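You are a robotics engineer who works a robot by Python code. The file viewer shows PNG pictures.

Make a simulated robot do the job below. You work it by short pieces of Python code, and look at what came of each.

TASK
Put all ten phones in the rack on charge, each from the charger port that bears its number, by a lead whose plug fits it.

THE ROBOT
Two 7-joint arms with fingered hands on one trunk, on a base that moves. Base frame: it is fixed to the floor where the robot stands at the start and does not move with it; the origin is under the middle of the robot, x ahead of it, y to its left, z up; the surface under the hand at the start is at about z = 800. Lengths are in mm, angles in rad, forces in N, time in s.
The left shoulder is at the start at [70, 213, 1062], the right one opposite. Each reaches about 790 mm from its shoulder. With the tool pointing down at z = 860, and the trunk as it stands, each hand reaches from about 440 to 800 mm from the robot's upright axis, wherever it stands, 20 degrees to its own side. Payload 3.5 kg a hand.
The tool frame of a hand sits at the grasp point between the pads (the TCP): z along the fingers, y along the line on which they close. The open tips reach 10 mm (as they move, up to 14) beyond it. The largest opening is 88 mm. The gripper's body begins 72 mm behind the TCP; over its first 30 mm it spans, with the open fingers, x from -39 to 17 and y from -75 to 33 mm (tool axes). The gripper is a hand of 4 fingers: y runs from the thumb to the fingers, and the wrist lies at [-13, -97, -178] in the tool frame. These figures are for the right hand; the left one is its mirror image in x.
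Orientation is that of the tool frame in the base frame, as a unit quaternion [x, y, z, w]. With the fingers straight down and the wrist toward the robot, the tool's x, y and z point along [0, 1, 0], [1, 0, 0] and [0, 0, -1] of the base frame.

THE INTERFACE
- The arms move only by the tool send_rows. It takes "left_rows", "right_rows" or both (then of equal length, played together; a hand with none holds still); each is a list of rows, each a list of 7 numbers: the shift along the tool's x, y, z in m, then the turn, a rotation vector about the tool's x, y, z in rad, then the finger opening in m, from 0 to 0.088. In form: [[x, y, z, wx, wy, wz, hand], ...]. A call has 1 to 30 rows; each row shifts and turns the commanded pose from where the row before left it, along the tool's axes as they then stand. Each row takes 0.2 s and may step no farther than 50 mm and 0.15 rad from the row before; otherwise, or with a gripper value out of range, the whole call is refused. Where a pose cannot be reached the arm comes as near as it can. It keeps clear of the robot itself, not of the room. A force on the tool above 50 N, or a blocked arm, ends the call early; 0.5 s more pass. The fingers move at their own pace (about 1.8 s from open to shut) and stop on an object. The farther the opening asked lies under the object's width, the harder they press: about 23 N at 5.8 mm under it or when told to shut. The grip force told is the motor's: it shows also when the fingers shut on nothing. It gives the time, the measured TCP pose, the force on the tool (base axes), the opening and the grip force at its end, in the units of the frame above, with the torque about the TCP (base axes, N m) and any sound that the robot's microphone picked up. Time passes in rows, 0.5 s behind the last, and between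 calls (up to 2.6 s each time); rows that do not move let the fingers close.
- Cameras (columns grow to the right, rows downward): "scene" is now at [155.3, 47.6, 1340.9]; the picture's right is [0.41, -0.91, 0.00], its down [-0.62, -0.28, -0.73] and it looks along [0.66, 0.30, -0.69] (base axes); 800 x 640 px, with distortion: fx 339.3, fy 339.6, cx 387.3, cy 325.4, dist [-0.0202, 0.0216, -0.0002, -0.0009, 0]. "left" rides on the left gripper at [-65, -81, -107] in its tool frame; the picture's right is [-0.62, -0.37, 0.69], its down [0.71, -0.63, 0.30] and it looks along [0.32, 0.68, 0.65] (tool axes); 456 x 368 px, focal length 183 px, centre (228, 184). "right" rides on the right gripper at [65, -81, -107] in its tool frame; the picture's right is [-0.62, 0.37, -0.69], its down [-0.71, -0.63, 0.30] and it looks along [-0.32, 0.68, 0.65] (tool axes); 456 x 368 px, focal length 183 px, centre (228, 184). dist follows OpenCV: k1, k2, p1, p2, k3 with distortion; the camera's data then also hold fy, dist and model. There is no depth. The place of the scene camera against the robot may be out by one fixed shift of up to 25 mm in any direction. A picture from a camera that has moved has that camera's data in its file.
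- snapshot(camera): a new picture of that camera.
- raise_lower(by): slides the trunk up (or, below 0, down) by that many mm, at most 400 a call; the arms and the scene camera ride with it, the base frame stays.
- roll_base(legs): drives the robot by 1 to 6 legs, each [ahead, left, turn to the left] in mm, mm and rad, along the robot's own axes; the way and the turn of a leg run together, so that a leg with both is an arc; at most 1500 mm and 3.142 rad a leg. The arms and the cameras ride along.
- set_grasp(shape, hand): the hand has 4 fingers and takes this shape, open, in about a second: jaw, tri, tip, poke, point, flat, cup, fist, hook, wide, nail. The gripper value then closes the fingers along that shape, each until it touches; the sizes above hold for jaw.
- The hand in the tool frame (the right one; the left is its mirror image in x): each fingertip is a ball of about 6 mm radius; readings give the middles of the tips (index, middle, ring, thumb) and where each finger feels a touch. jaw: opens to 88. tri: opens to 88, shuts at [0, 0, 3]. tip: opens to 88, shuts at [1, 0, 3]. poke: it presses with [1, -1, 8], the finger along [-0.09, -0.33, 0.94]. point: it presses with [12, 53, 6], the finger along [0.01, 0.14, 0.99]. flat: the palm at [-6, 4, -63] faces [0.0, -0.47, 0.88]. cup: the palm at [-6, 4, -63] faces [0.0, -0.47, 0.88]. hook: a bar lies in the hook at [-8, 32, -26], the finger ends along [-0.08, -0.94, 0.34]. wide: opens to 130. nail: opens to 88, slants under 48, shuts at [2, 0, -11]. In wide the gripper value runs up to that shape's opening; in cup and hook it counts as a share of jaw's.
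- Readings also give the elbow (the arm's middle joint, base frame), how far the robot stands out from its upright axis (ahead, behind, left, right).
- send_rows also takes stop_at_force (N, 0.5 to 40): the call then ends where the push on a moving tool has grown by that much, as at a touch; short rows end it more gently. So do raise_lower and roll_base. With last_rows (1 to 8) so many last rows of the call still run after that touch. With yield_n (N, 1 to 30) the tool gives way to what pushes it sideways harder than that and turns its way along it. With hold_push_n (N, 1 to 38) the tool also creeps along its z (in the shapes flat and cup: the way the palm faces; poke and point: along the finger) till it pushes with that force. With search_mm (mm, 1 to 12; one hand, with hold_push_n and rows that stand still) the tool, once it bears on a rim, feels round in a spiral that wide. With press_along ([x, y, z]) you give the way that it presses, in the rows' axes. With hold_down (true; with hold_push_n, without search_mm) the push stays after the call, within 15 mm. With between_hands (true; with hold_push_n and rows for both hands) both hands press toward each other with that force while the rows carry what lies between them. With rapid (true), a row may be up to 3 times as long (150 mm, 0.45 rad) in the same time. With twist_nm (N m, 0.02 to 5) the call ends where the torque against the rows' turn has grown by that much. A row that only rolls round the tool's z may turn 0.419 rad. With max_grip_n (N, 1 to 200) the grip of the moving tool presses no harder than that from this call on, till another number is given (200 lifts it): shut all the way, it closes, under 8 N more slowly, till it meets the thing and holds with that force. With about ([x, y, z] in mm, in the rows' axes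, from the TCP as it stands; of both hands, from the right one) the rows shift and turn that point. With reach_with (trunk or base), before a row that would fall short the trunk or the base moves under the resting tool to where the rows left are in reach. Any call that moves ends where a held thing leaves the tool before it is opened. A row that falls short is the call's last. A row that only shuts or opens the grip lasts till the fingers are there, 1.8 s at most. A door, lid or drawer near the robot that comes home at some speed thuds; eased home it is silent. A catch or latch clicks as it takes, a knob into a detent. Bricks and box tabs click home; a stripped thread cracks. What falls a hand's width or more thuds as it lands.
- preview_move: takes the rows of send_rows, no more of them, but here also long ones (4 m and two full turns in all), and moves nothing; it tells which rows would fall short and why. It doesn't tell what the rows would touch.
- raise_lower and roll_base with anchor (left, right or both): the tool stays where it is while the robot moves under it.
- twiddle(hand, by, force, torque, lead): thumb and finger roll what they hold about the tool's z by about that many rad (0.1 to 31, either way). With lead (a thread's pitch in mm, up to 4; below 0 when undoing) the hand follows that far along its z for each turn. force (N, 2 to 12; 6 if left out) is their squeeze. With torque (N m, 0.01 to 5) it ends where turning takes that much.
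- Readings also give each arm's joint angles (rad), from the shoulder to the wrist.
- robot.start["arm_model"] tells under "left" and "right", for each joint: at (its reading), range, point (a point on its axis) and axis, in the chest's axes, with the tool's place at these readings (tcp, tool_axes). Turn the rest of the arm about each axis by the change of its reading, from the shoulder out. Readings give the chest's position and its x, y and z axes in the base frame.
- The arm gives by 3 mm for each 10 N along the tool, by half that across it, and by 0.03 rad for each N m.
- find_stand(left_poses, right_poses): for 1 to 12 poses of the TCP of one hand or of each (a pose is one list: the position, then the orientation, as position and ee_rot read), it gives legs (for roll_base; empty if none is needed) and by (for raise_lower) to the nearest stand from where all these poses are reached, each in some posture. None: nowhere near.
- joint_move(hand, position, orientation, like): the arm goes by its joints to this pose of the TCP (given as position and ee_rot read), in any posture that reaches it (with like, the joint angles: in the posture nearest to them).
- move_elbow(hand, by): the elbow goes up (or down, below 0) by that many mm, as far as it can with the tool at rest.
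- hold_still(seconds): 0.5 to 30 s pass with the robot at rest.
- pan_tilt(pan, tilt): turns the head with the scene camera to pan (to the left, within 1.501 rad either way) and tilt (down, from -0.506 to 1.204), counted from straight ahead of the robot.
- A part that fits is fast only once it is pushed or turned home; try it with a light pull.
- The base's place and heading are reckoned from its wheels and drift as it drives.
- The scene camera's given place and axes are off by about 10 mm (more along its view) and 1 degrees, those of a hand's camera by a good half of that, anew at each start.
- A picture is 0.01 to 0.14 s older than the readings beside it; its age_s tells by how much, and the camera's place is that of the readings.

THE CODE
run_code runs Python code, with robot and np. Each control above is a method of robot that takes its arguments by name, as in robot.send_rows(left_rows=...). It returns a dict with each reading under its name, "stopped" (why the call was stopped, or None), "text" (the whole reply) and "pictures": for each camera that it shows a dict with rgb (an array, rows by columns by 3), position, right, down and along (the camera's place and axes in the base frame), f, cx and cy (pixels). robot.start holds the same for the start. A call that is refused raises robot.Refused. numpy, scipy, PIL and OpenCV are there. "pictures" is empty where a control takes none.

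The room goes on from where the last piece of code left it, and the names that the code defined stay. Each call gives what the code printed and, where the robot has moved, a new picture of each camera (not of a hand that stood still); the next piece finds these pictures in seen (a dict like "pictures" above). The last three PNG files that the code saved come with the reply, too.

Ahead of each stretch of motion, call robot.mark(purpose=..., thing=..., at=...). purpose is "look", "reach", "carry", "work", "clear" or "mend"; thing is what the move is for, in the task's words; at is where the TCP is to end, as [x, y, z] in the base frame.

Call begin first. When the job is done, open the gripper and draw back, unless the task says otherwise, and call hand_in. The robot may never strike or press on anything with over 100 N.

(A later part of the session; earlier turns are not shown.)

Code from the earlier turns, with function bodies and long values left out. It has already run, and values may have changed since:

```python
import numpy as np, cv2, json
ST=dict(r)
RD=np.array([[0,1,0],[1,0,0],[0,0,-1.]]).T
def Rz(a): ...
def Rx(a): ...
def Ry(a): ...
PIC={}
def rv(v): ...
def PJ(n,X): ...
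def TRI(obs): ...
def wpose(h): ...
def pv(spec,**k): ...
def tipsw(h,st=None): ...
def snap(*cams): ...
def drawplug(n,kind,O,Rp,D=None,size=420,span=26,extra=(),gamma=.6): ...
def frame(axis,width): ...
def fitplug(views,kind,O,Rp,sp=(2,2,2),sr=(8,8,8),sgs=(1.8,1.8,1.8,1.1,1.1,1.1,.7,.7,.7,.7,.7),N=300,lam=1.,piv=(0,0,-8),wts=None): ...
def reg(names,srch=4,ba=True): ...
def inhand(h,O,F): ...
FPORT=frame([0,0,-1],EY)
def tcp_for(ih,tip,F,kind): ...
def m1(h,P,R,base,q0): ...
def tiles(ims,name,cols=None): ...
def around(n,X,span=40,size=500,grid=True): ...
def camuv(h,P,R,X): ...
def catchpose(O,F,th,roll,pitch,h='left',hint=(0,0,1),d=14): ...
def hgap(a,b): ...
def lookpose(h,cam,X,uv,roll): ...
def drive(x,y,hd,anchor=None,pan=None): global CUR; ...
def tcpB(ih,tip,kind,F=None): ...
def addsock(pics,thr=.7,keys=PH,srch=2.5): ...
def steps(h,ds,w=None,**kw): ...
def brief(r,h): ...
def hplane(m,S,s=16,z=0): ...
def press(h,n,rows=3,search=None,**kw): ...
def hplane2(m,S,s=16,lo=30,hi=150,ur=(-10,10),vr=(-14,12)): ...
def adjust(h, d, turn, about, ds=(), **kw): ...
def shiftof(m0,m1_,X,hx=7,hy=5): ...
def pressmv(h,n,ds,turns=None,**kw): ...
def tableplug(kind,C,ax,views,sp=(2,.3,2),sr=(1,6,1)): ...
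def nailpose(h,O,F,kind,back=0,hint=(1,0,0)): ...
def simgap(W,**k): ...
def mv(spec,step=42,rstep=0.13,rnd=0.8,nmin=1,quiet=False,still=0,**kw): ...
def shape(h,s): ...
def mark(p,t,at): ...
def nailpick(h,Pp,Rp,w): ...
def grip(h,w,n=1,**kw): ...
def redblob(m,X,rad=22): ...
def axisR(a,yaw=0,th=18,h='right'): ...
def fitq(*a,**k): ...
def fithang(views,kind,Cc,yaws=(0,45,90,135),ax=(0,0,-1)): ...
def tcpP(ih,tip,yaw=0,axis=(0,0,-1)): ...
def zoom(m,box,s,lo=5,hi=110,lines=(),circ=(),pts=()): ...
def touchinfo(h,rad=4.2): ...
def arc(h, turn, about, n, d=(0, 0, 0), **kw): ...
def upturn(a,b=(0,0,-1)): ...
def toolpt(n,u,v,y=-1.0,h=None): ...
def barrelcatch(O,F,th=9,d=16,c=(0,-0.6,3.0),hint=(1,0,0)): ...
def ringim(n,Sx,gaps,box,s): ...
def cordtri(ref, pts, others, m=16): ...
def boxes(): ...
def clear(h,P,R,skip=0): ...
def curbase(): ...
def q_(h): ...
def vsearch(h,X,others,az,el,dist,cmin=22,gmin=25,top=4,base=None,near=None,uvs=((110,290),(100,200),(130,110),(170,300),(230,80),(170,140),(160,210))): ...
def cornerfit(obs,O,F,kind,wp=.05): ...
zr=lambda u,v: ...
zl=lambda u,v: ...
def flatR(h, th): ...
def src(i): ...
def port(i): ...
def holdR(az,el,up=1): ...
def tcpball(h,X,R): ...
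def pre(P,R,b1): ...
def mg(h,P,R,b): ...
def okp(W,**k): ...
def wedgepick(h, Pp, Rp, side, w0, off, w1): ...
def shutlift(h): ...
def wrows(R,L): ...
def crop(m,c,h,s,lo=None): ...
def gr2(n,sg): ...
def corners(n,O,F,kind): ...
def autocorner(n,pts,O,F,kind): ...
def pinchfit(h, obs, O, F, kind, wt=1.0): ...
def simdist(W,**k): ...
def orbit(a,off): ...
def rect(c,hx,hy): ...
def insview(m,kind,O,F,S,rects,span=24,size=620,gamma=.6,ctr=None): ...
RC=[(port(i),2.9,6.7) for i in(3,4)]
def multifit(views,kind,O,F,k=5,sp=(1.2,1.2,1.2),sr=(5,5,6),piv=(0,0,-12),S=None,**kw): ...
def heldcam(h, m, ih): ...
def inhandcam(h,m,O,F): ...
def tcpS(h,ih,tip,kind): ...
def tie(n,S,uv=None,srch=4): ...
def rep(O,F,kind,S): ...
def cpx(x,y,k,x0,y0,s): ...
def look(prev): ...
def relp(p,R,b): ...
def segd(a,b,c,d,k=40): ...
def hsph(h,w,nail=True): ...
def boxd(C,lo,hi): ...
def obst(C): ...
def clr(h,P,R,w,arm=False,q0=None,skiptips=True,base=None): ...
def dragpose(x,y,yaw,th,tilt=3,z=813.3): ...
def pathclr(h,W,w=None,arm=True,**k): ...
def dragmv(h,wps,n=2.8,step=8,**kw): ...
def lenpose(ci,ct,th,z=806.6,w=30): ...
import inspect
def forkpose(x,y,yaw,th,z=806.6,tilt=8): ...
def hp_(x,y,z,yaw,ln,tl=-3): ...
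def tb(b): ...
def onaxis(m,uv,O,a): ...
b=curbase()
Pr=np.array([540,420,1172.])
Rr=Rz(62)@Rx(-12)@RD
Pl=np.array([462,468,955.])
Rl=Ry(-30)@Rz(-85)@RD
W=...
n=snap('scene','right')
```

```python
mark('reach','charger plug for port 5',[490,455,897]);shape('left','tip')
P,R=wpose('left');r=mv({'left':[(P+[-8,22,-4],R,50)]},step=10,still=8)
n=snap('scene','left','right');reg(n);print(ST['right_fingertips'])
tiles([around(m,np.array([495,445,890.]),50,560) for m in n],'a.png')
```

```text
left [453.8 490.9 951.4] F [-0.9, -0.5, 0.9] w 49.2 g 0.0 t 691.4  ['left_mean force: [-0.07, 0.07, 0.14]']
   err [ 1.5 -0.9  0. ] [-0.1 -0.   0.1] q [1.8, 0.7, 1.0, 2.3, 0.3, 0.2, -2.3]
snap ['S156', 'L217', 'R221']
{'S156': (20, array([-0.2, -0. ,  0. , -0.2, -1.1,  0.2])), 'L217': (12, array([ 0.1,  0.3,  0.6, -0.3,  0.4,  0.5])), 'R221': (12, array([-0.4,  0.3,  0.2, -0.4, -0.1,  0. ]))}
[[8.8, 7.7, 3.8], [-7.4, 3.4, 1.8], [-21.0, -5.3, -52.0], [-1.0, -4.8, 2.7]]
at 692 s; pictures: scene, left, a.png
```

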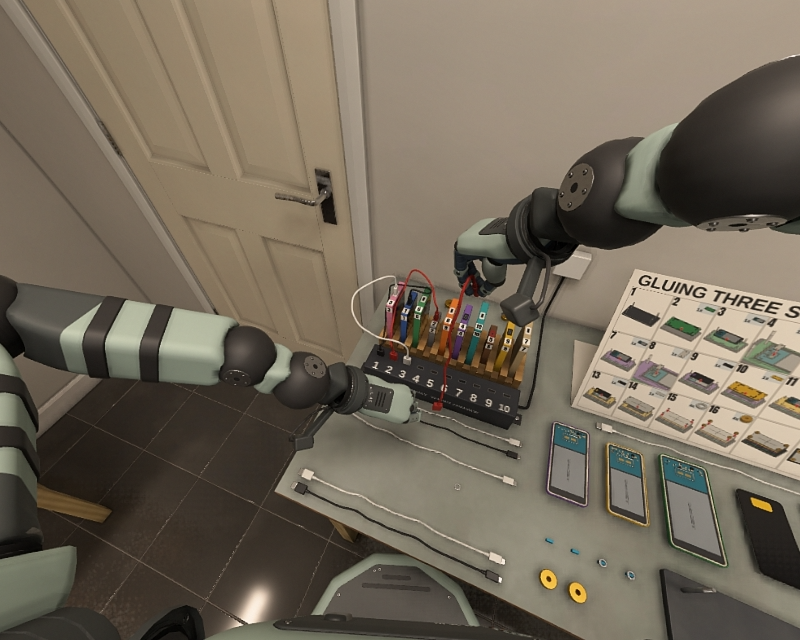

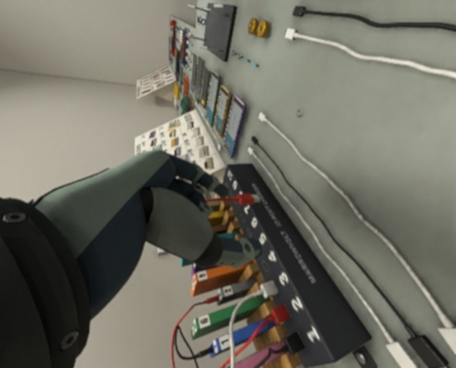

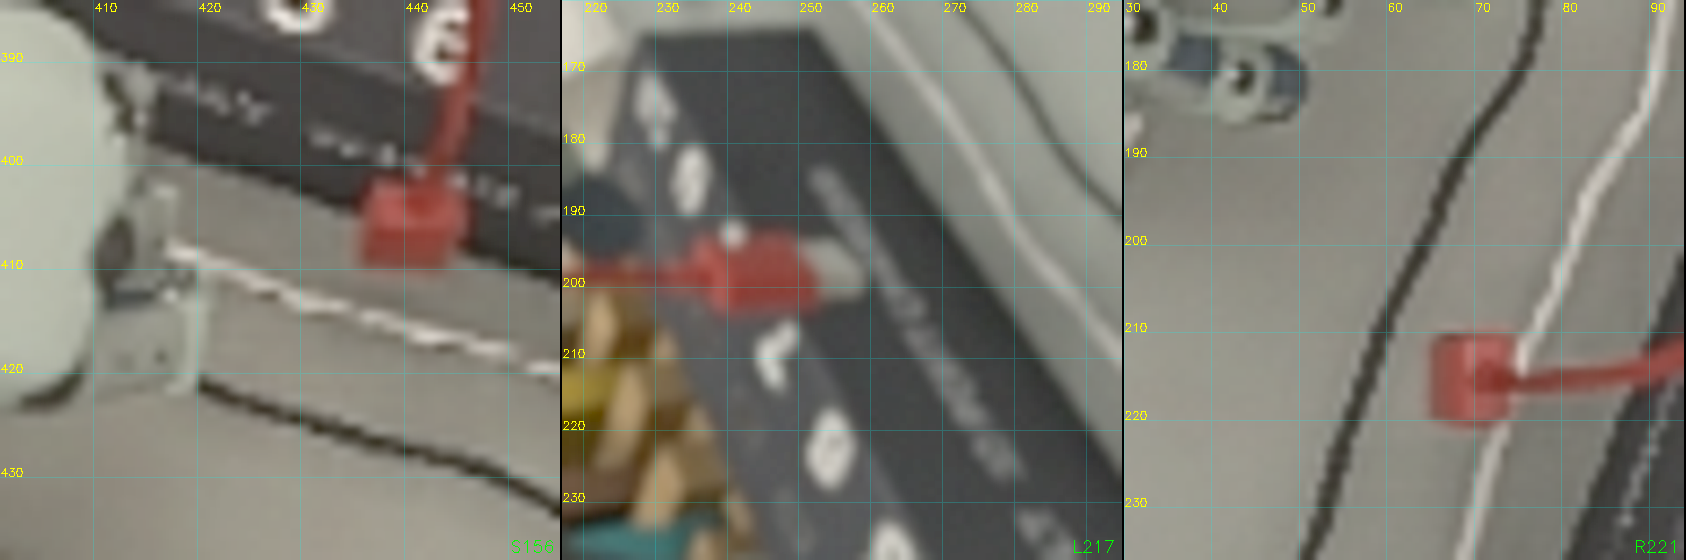

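```python
n=snap('scene','left','right');reg(n)
def redc(m,c,h=22):
    im=PIC[m]['p']['rgb'].astype(float);x0,y0=int(c[0])-h,int(c[1])-h;s=im[y0:y0+2*h,x0:x0+2*h];k=(s[...,0]-s[...,1]>30).astype(np.uint8)
    k=cv2.morphologyEx(k,cv2.MORPH_OPEN,np.ones((5,5),np.uint8));ys,xs=np.nonzero(k);return (xs.mean()+x0+.5,ys.mean()+y0+.5)
ob={n[0]:redc(n[0],(440,406)),n[1]:redc(n[1],(244,198)),n[2]:redc(n[2],(69,215))};c=TRI(ob);print(c,ob,[PJ(m,c).round(1) for m in n])
O,F=fithang(n,'A',c,yaws=(90,120,60))
tiles([drawplug(m,'A',O,F,size=380) for m in n],'a.png')
```

```text
snap ['S157', 'L218', 'R222']
{'S157': (19, array([-0.2, -0. ,  0. , -0.2, -1.1,  0.2])), 'L218': (12, array([ 0.1,  0.3,  0.6, -0.4,  0.4,  0.6])), 'R222': (12, array([-0.4,  0.3,  0.2, -0.4, -0.1,  0.1]))}
[506.19 434.18 898.38] {'S157': (np.float64(436.7530120481928), np.float64(406.40361445783134)), 'L218': (np.float64(245.34864864864863), np.float64(199.64594594594595)), 'R222': (np.float64(69.43518518518519), np.float64(213.36111111111111))} [array([436.7, 406.4]), array([245.4, 199.4]), array([ 69.6, 213.4])]
score 120 [505.9 435.2 887.5] axis [ 0.01  0.07 -1.  ] normal yaw 13
score 119 [506.5 435.3 886.7] axis [ 0.    0.07 -1.  ] normal yaw 1
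score 119 [505.8 435.3 887.6] axis [ 0.01  0.07 -1.  ] normal yaw 17
at 693 s; pictures: a.png
```

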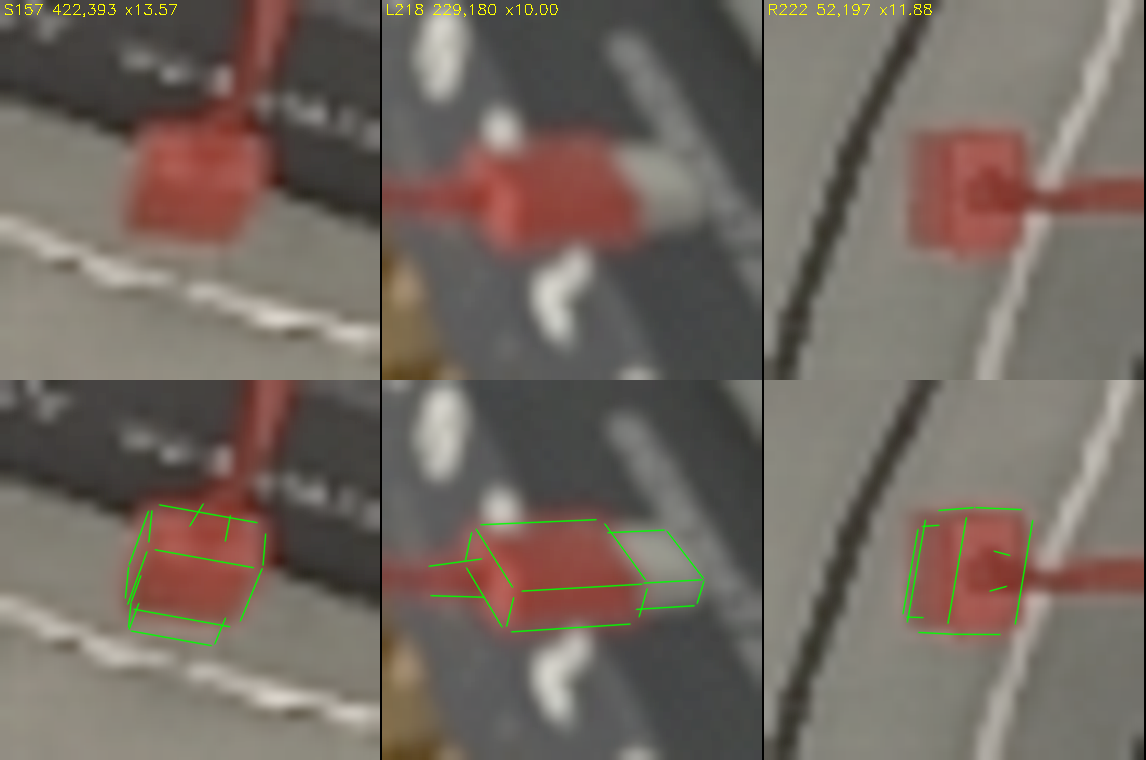

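```python
F=Rz(8)@F;F=frame([.01,.07,-1],F[:,1]) if False else F
Pk,Rk=catchpose(O,F,14,0,0,'left',Rz(21)@[1,0,0],12.5);Cp=O-12.5*F[:,2]
def orbit(a,off):
    Q=Rz(a);return Cp+Q@(Pk+Rk@np.array(off,float)-Cp),Q@Rk
W={'left':[(np.array([480,497,935.]),Ry(-14)@Rz(-45)@Rx(-10)@RD,34),(*orbit(-25,[44,0,-16]),26),(*orbit(-4,[24,0,-7]),24),(Pk,Rk,22,9)]}
print(Pk,m1('left',Pk,Rk,b,q_('left')),hgap(('left',Pk,Rk),('right',*wpose('right'))));simgap(W,step=25)
if okp(W,step=25):
    r=mv(W,step=25,still=2)
    n=snap('scene','left','right');reg(n)
    O,F=fitplug(n,'A',O,F,sp=(1.5,1.5,1.5),sr=(3,3,5),piv=(0,0,-12));ih=inhand('left',O,F);print('pinch pt',ih[0]-12.5*ih[1][:,2],ST['left_fingertips'])
    tiles([drawplug(m,'A',O,F,size=440,span=24,gamma=.8) for m in n],'a.png')
```

```text
[505.61 435.09 902.87] 0.35 117.21456485135019
gaps [151, 148, 145, 144, 144, 144, 145, 145, 144, 144, 144, 140, 134, 130, 128, 125, 122, 118, 116]
left [505.7 435.7 902.6] F [-0.1, 0.1, -0.2] w 23.1 g 0.0 t 697.8  ['left_mean force: [0.32, -0.2, 0.04]']
   err [ 0.1  1.5 -0.8] [-0.1 -0.4  0.2] q [1.7, -0.0, 1.2, 1.9, 1.3, 0.7, 0.5]
snap ['S158', 'L219', 'R223']
{'S158': (11, array([-0.2, -0. ,  0. , -0.2, -1.1,  0.2])), 'L219': (5, array([ 0. , -0.8, -0.4,  0.7,  0.2, -0.3])), 'R223': (12, array([ 0. ,  1.1,  0. , -1.1,  0.2, -1.2]))}
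fit A score 36.0 shift [ 1.43 -0.65  0.78] turn [-0.64  0.71  2.51]
in hand left [ 4.02 -0.94 15.33] axis [0.26 0.   0.97] width [ 0.96  0.05 -0.26]
pinch pt [ 0.79 -0.97  3.25] [[0.0, 18.2, 3.0], [7.4, -2.9, -40.5], [20.7, -6.1, -46.8], [-0.3, -19.2, 3.0]]
at 698 s; pictures: scene, left, a.png
```

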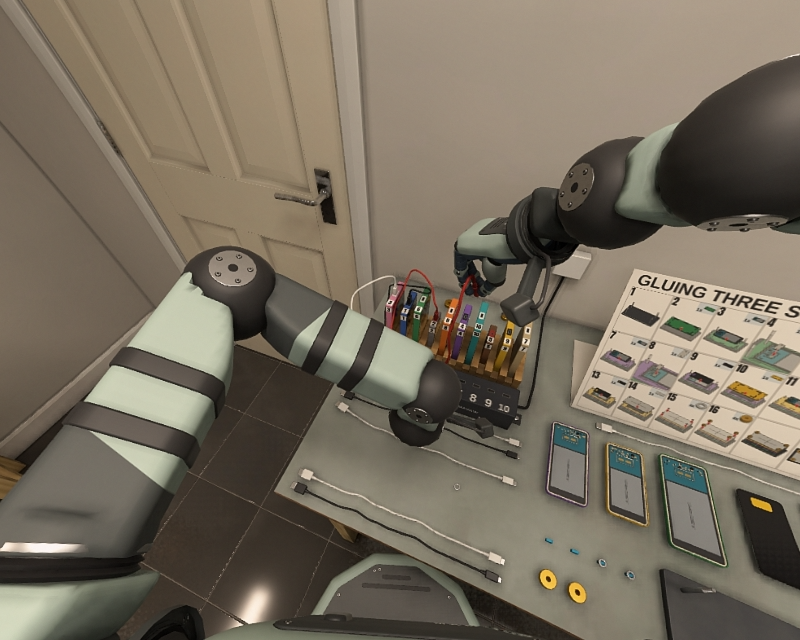

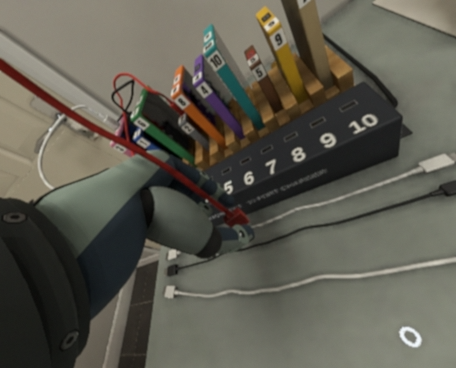

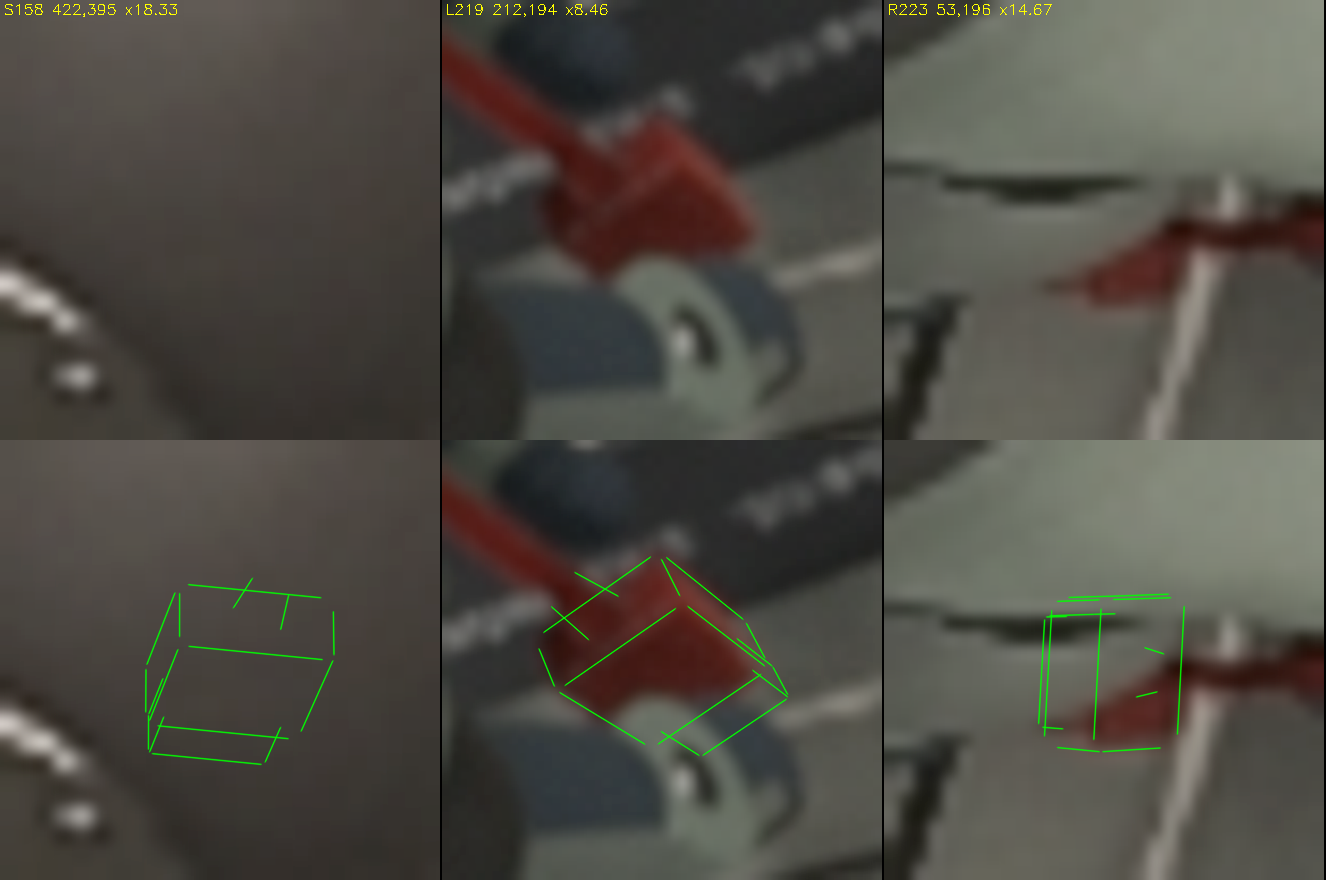

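```python
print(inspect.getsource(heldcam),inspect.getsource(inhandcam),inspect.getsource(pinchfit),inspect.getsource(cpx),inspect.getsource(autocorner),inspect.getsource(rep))
P,R=wpose('left');r=steps('left',[R@[.6,-.3,0],[0,0,0]],w=14);r=grip('left',0,2,max_grip_n=8)
n=snap('left','right');reg(n);P,R=wpose('left')
f=ih[1];O0=P+R@(np.array([-.3,-.3,3.1])+12.5*f[:,2])
O,F=fitplug(n[:1],'A',O0,R@f,sp=(1.2,.5,1.2),sr=(3,4,5),piv=(0,0,-12));ihA=inhand('left',O,F);print('pinch pt',ihA[0]-12.5*ihA[1][:,2])
tiles([drawplug(n[0],'A',O,F,size=440,span=24,gamma=.8),crop(n[0],(240,218),24,14)],'a.png')
```

```text
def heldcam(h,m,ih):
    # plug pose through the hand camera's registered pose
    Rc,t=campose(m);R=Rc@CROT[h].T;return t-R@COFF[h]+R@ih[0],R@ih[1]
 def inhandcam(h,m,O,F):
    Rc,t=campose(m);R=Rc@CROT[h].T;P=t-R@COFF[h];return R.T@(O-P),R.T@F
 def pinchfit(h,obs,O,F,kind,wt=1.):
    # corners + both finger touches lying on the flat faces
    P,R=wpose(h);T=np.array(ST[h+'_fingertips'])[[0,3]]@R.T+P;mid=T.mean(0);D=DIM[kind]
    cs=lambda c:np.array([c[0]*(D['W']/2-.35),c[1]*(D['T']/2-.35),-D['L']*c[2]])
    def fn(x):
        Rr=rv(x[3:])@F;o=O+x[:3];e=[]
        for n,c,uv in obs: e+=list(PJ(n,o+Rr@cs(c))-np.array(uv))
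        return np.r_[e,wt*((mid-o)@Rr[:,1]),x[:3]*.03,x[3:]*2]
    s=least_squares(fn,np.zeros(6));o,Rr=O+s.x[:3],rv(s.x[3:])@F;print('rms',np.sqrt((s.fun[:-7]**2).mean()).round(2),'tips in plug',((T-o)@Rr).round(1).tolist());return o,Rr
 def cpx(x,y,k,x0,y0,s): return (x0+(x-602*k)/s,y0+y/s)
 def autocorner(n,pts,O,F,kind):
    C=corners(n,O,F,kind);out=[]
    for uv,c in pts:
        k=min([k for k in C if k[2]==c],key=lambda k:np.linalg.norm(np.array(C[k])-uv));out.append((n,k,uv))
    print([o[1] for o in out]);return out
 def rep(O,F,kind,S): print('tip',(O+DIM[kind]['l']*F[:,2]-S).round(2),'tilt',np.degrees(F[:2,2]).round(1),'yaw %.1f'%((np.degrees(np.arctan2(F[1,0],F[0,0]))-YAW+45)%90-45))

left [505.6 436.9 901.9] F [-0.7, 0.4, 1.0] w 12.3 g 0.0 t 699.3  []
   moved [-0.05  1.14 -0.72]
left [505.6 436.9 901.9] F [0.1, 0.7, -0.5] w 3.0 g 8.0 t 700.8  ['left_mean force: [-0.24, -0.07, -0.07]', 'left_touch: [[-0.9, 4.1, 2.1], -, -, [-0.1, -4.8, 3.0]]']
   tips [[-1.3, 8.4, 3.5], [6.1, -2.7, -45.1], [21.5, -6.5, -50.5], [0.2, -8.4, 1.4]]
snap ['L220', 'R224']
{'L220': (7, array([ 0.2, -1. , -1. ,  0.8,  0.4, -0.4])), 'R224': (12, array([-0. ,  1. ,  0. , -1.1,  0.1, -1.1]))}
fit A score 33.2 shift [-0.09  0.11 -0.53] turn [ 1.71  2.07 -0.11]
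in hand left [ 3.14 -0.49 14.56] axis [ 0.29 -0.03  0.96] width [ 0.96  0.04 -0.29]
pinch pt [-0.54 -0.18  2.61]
at 701 s; pictures: scene, left, a.png
```

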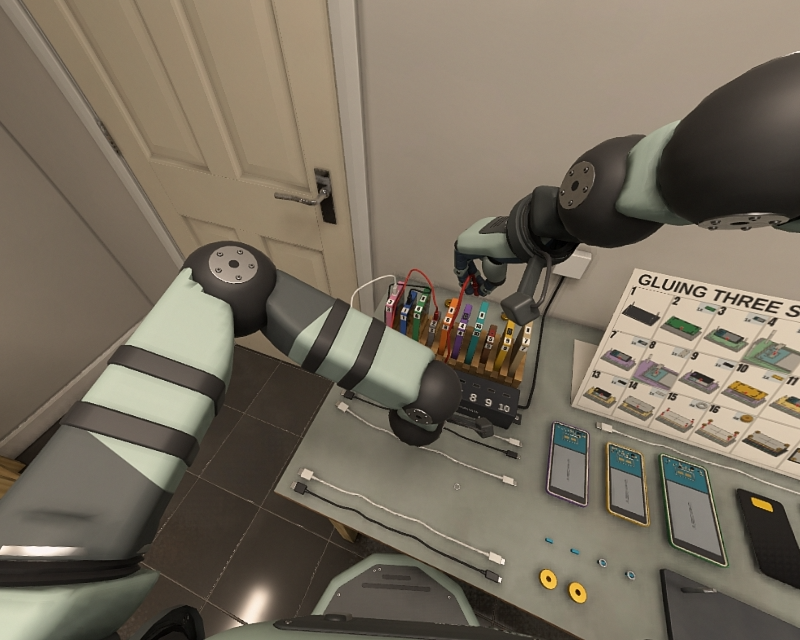

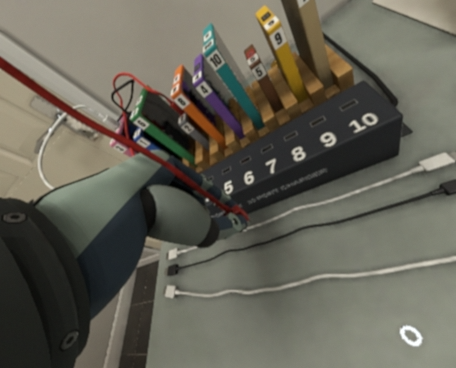

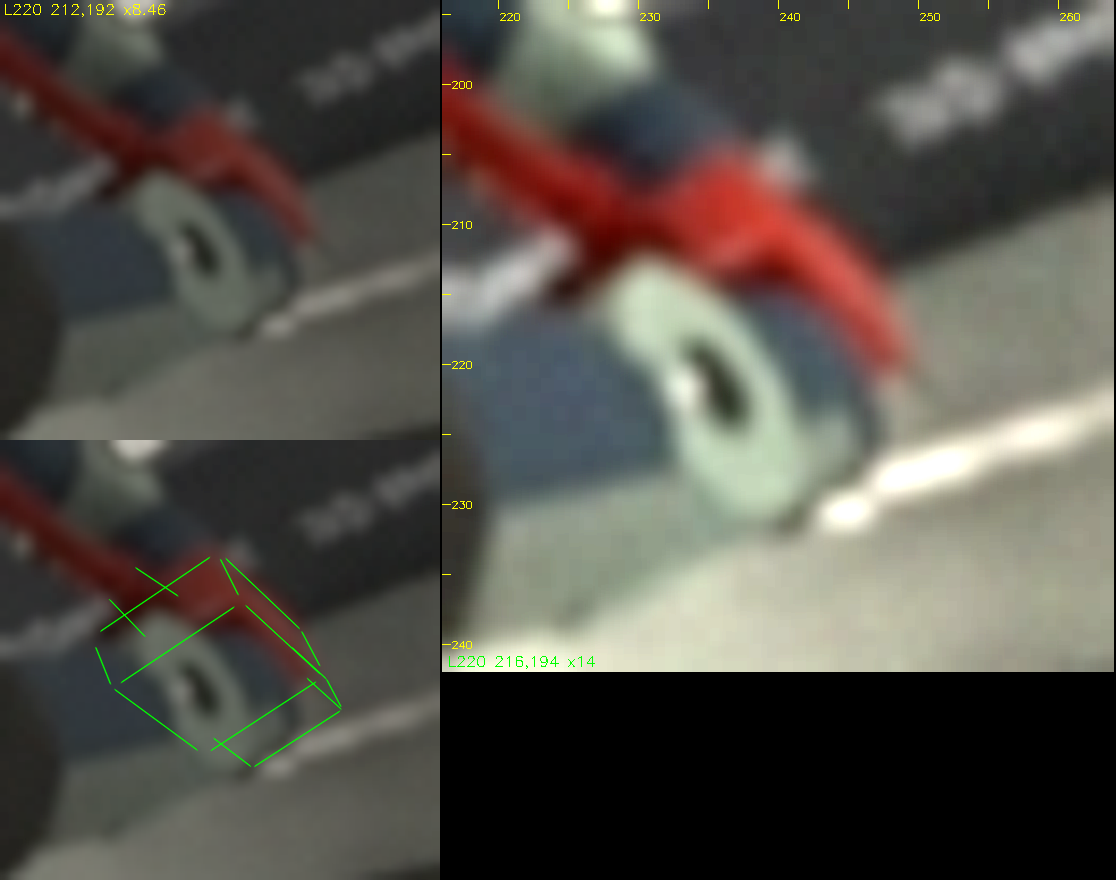

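```python
ihc=inhandcam('left',n[0],O,F);S=port(5);Pt,Rt=tcp_for(ihA,S+[0,0,6],FPORT,'A');P,R=wpose('left')
Pv=np.array([628,392,1055.]);Rv=Rz(62)@Rx(0)@RD
print(Pt,Rt.T.round(2),camuv('right',Pv,Rv,S),hgap(('right',Pv,Rv),('left',Pt,Rt)),m1('right',Pv,Rv,b,q_('right')),m1('left',Pt,Rt,b,q_('left')))
W={'left':[(P+[22,6,18],R,0),(Pt+[-25,-10,28],Rt,0),(Pt+[0,0,15],Rt,0,18),(Pt,Rt,0,9)],'right':[(np.array([590,405,1140.]),Rz(62)@Rx(-6)@RD,0),(Pv,Rv,0)]}
simgap(W,step=28);simdist(W,step=28)
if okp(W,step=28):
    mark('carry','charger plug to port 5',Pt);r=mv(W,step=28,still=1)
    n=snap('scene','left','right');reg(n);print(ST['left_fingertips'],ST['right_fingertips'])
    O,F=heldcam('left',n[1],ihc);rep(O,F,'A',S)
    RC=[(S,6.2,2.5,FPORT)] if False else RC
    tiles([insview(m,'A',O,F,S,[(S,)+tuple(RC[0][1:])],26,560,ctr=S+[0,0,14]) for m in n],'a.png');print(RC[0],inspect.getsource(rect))
```

```text
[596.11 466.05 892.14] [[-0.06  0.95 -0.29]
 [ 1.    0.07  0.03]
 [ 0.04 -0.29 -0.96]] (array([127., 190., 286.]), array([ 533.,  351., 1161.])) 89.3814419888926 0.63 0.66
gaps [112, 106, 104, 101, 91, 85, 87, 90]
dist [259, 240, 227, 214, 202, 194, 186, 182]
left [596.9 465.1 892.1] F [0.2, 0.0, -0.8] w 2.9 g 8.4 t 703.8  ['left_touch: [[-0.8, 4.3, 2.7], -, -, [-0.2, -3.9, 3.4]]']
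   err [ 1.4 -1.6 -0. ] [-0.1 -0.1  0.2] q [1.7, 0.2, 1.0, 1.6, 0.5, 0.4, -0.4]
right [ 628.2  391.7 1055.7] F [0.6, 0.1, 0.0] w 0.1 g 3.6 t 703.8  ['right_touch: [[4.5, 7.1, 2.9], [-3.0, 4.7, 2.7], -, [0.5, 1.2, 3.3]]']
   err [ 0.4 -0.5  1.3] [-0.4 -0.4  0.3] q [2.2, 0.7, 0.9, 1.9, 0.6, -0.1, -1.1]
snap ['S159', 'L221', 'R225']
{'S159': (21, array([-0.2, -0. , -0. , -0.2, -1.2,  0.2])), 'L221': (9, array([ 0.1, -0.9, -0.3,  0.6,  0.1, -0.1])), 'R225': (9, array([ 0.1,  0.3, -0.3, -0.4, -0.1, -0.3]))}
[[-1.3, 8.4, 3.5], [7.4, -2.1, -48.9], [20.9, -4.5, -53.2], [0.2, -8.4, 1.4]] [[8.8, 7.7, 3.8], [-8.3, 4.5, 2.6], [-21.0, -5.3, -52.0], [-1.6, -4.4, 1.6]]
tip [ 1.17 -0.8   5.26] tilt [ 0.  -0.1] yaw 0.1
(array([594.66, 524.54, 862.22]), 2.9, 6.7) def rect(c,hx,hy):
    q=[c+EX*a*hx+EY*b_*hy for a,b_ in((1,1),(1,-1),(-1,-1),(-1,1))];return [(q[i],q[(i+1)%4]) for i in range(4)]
at 704 s; pictures: scene, right, left, a.png
```

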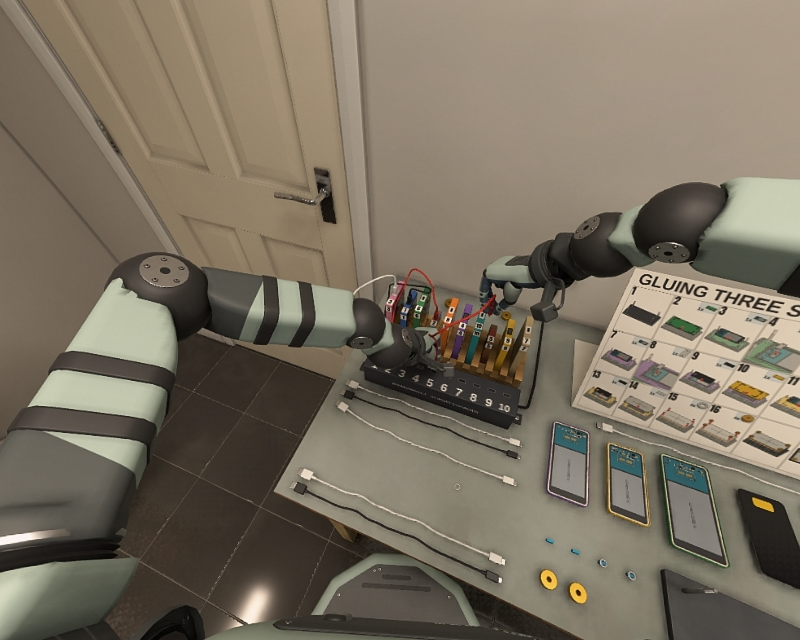

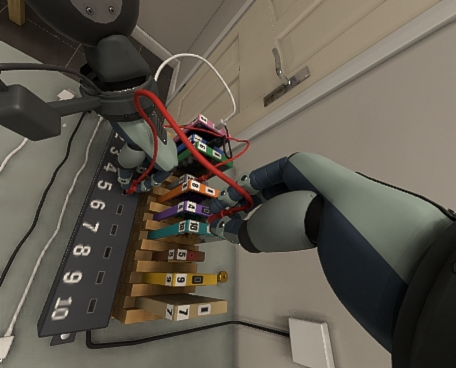

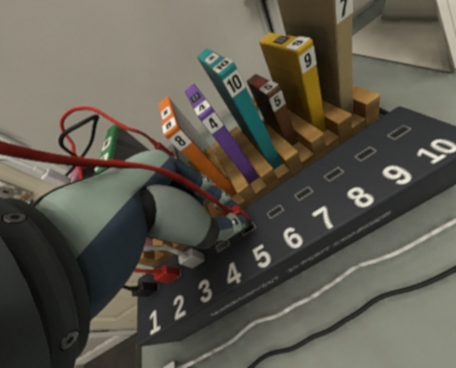

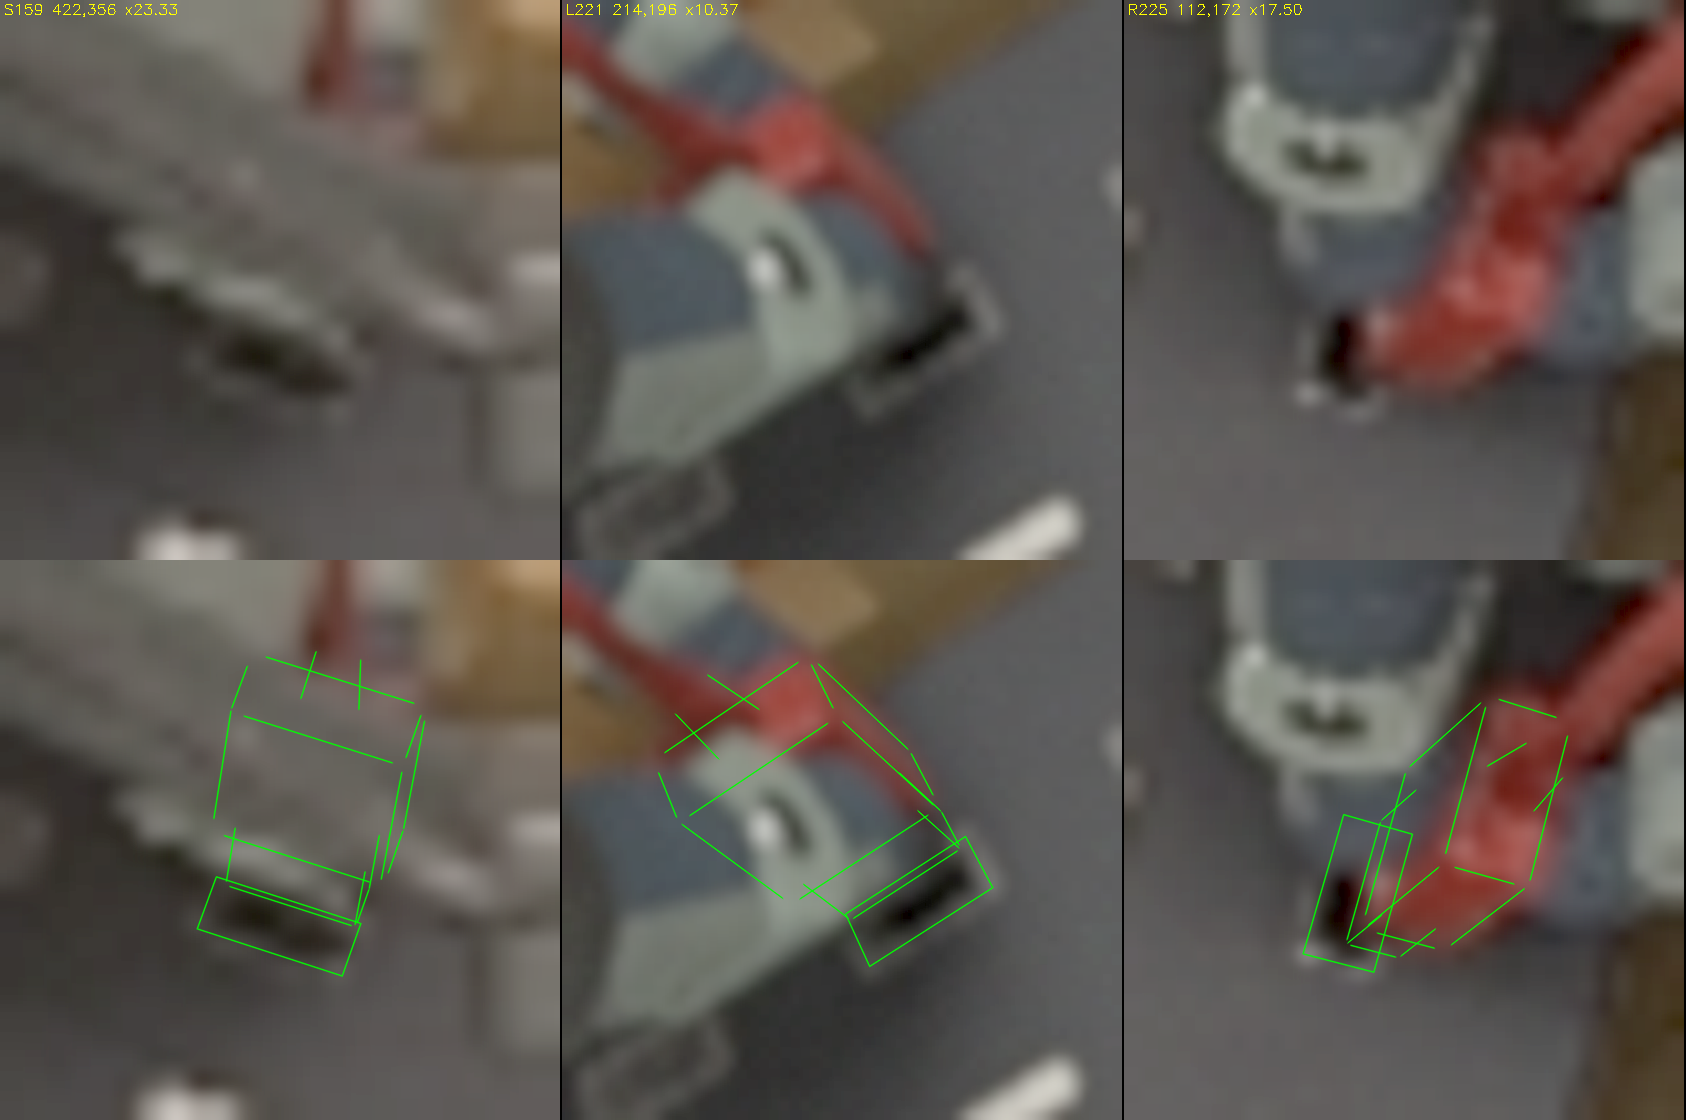

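```python
O2,F2=multifit(n[1:],'A',O,F,k=4,S=S,sp=(.8,.8,.8),sr=(2.5,2.5,3));rep(O2,F2,'A',S);print(wpose('left')[0],tipsw('left')[[0,3]].mean(0)-(O2-12.5*F2[:,2]))
tiles([insview(m,'A',O2,F2,S,[(S,2.9,6.7)],22,520,ctr=S+[0,0,16]) for m in n[1:]],'a.png')
```

```text
63.7 tip [ 0.8 -0.7  5.1] tilt [-2.2 -1.1] yaw -1.2
63.1 tip [ 0.9 -0.9  5.3] tilt [-1.  -0.2] yaw 0.4
62.7 tip [ 0.8 -0.6  5. ] tilt [-1.6  0.1] yaw 1.0
61.6 tip [ 1.  -0.8  5.7] tilt [-1.  -0.7] yaw -1.2
tip [ 0.81 -0.7   5.14] tilt [-2.2 -1.1] yaw -1.2
[596.84 465.   891.89] [-0.74 -0.71  0.79]
at 704 s; pictures: a.png
```

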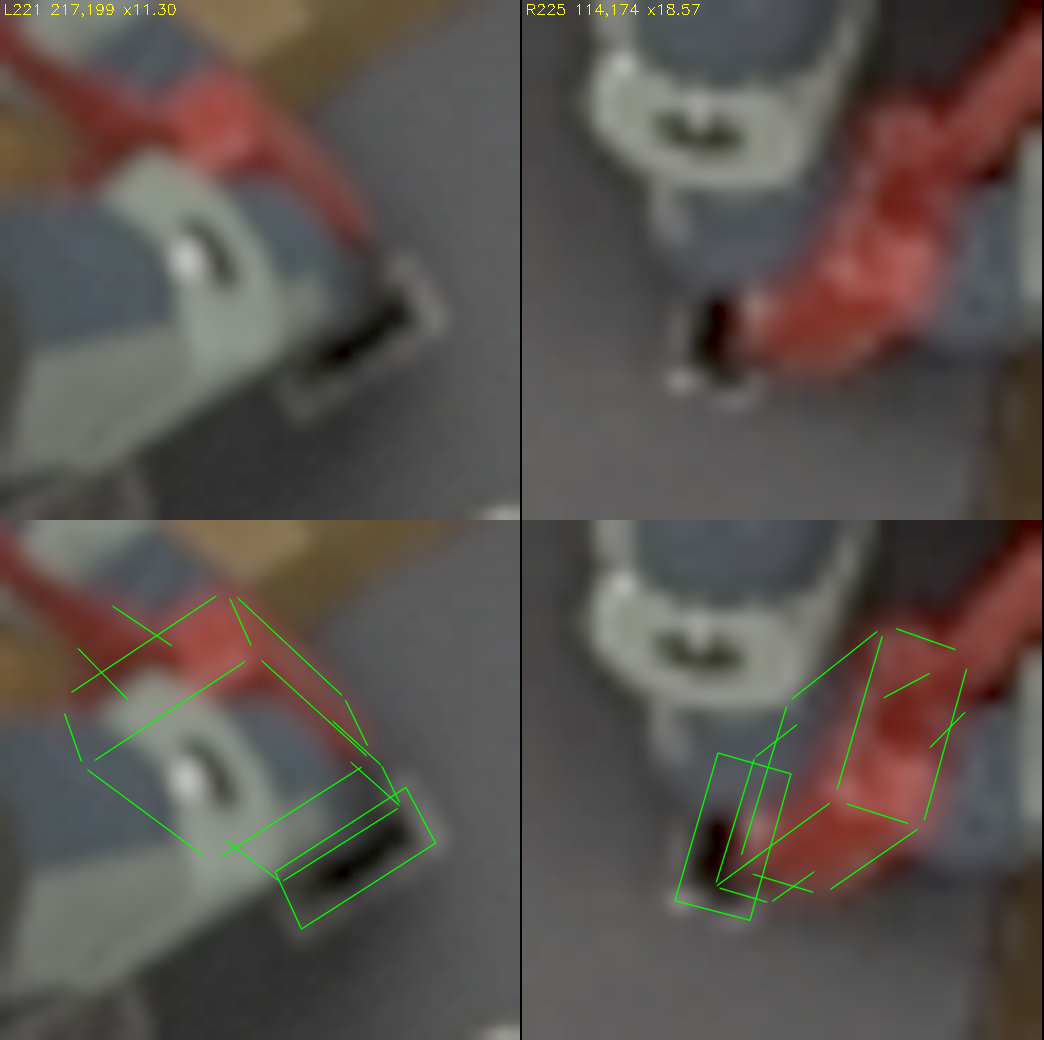

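```python
O,F=O2,frame(F2[:,2]+F[:,2],F2[:,1]+F[:,1]);O=O2+9.2*F2[:,2]-9.2*F[:,2];ihc=inhandcam('left',n[1],O,F);rep(O,F,'A',S)
mark('work','charger plug into port 5',wpose('left')[0]+[-1,1,-14])
r=steps('left',[[-.6,.5,-1.5]]+[[0,0,-1.5]]*6,stop_at_force=3)
n=look(n);O,F=heldcam('left',n[1],ihc);rep(O,F,'A',S)
tiles([insview(m,'A',O,F,S,[(S,2.9,6.7)],22,480,ctr=S+[0,0,12]) for m in n[1:]],'a.png')
```

```text
tip [ 0.81 -0.7   5.14] tilt [-1.1 -0.6] yaw -0.6
left [596.3 466.4 886.4] F [-0.2, 0.2, 1.2] w 3.4 g 8.5 t 705.8 stopped in row 7 (left hand): the force on the tool changed by as much ['left_touch: [[-1.9, 4.3, 3.7], -, -, [-1.2, -4.2, 3.3]]']
   moved [-0.52  1.37 -5.49]
snap ['S160', 'L222', 'R226']
{'S160': (21, array([0., 0., 0., 0., 0., 0.])), 'L222': (9, array([0., 0., 0., 0., 0., 0.])), 'R226': (9, array([0., 0., 0., 0., 0., 0.]))}
tip [ 0.3  -0.11 -0.25] tilt [-1.  -0.5] yaw -0.7
at 706 s; pictures: scene, left, a.png
```

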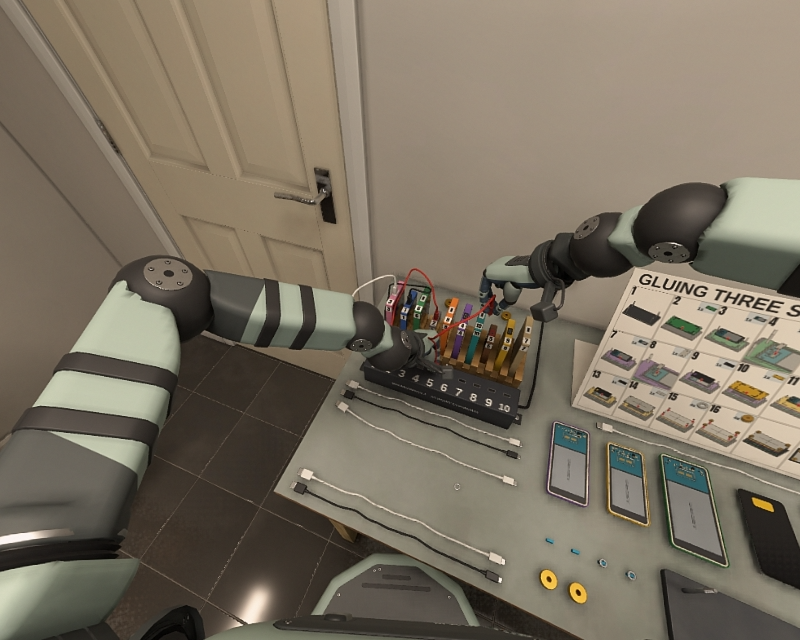

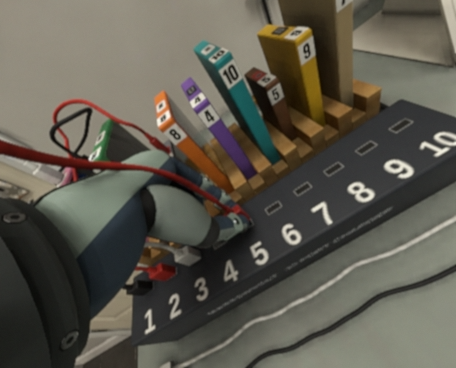

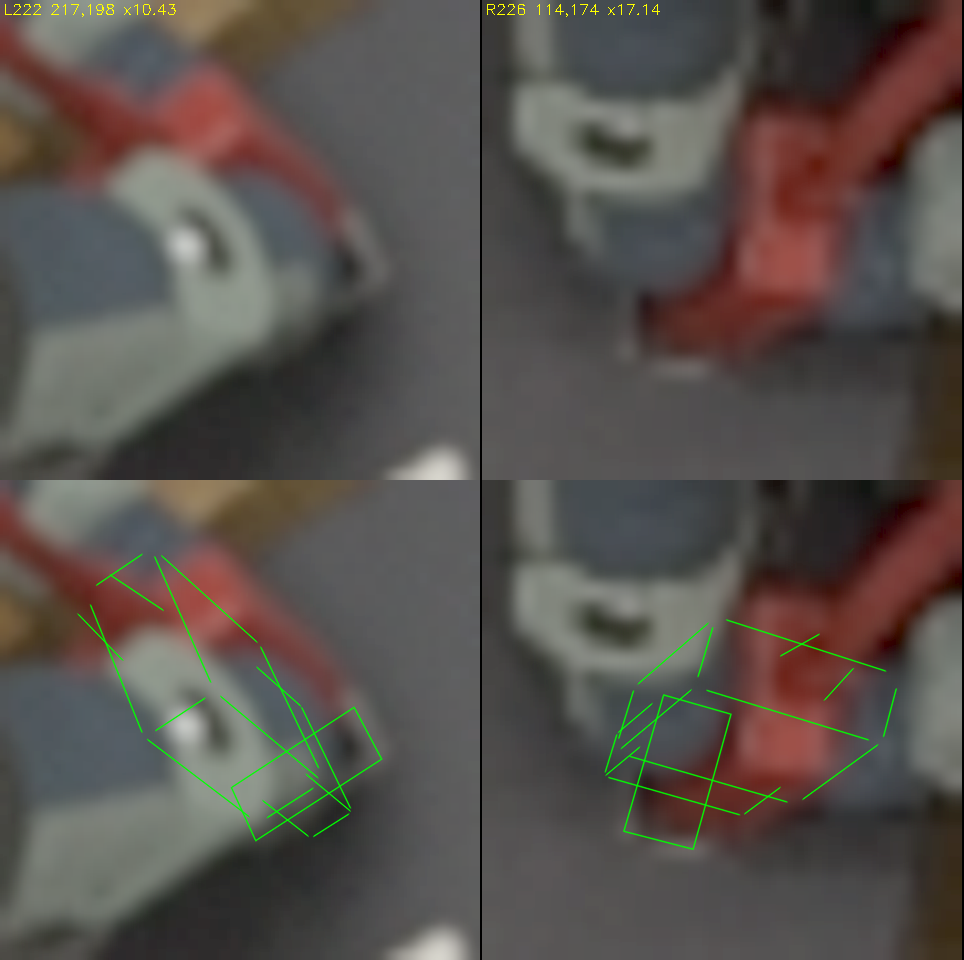

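```python
F=frame(F[:,2],F[:,1]);print(F.T.round(2),ST['left_fingertips'])
O2,F2=multifit(n[1:],'A',O,Rz(10)@F,k=6,S=S,sp=(.8,.8,.8),sr=(3.5,3.5,7));rep(O2,F2,'A',S)
tiles([insview(m,'A',O2,F2,S,[(S,2.9,6.7)],20,560,ctr=S+[0,0,14]) for m in n[1:]],'a.png')
```

```text
[[ 0.01 -1.    0.01]
 [-1.   -0.01  0.02]
 [-0.02 -0.01 -1.  ]] [[-1.7, 6.7, 2.4], [7.4, -2.1, -48.9], [20.9, -2.7, -54.6], [-1.2, -9.6, 2.5]]
56.4 tip [-0.5 -0.5 -0.3] tilt [-1.9  0.6] yaw 10.9
55.7 tip [-0.1 -0.5  0.3] tilt [-2.4 -0.7] yaw 0.7
54.9 tip [-0.4 -0.4 -0.3] tilt [-1.8  0.3] yaw 10.6
51.1 tip [ 2.3  0.2 -0.1] tilt [2.1 0.4] yaw 2.4
tip [-0.5  -0.49 -0.27] tilt [-1.9  0.6] yaw 10.9
at 706 s; pictures: a.png
```

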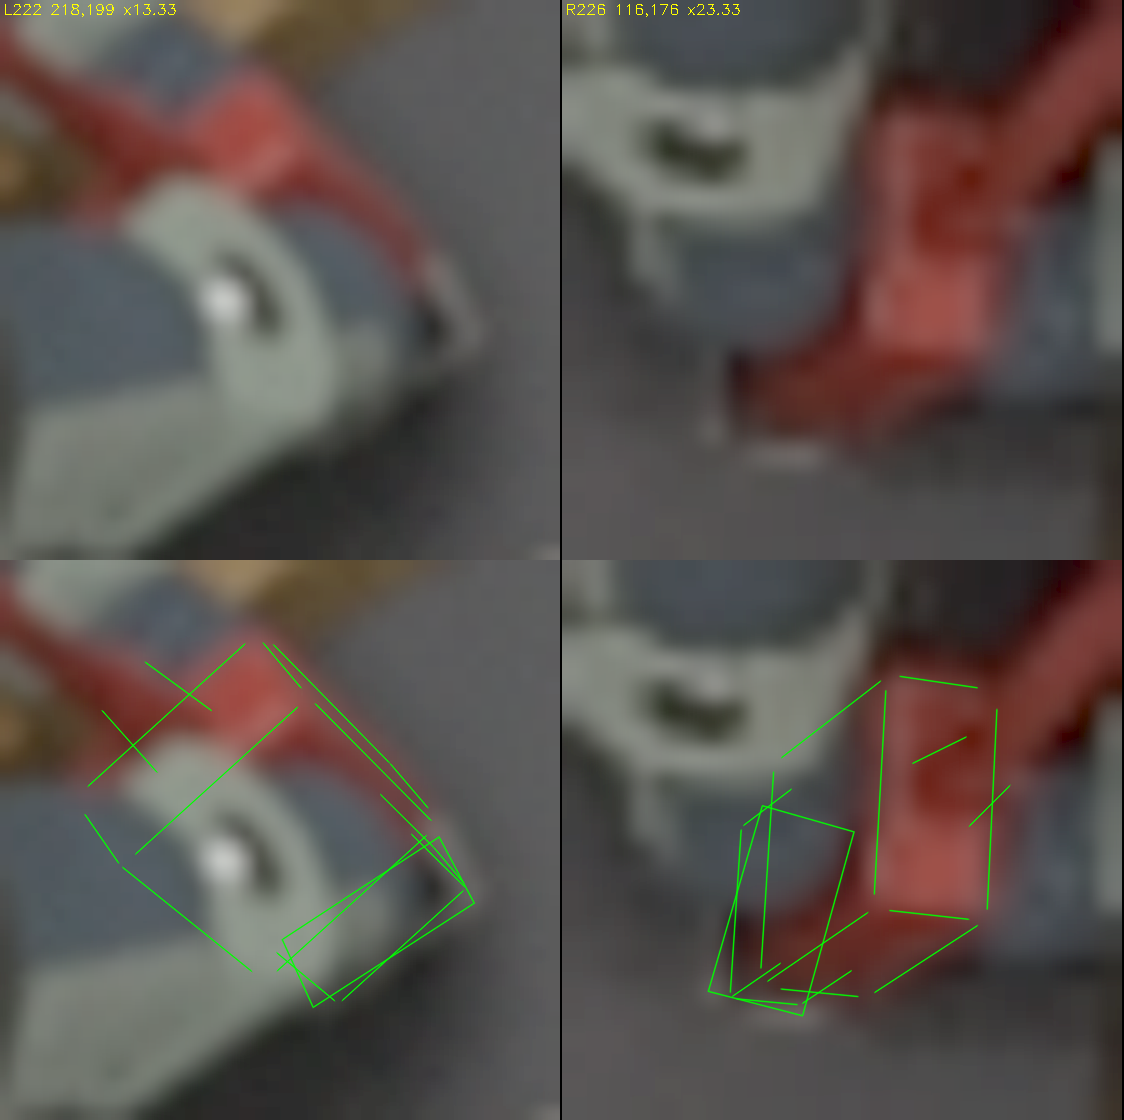

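```python
ihc=inhandcam('left',n[1],O2,F2)
r=steps('left',[[0,0,1.6],[0,0,0]])
n=look(n);O,F=heldcam('left',n[1],ihc);print(ST['left_fingertips'])
O2,F2=multifit(n[1:],'A',O,Rz(-4)@F,k=6,S=S,sp=(.8,.8,.8),sr=(3,3,7));rep(O2,F2,'A',S)
tiles([insview(m,'A',O2,F2,S,[(S,2.9,6.7)],20,560,ctr=S+[0,0,14]) for m in n[1:]],'a.png')
```

```text
left [596.7 466.4 887.1] F [0.0, -1.1, -0.3] w 3.2 g 8.1 t 706.7  ['left_touch: [[-1.8, 3.5, 2.6], -, -, [-0.9, -5.5, 2.7]]']
   moved [0.43 0.83 0.6 ]
snap ['S161', 'L223', 'R227']
{'S161': (21, array([0., 0., 0., 0., 0., 0.])), 'L223': (9, array([0., 0., 0., 0., 0., 0.])), 'R227': (9, array([0., 0., 0., 0., 0., 0.]))}
[[-1.7, 6.7, 2.4], [7.4, -2.1, -48.9], [20.9, -2.7, -54.6], [-1.2, -9.6, 2.5]]
57.6 tip [-1.2  0.1  0.4] tilt [-5.4  0.6] yaw 7.1
57.1 tip [-1.3  0.1 -0. ] tilt [-1.8  1.9] yaw 14.5
56.9 tip [-0.6  0.   0. ] tilt [-1.5  1.2] yaw 8.5
55.8 tip [-0.5  0.2 -0.4] tilt [-1.5  0.7] yaw 8.6
tip [-1.25  0.05  0.41] tilt [-5.4  0.6] yaw 7.1
at 707 s; pictures: scene, a.png
```

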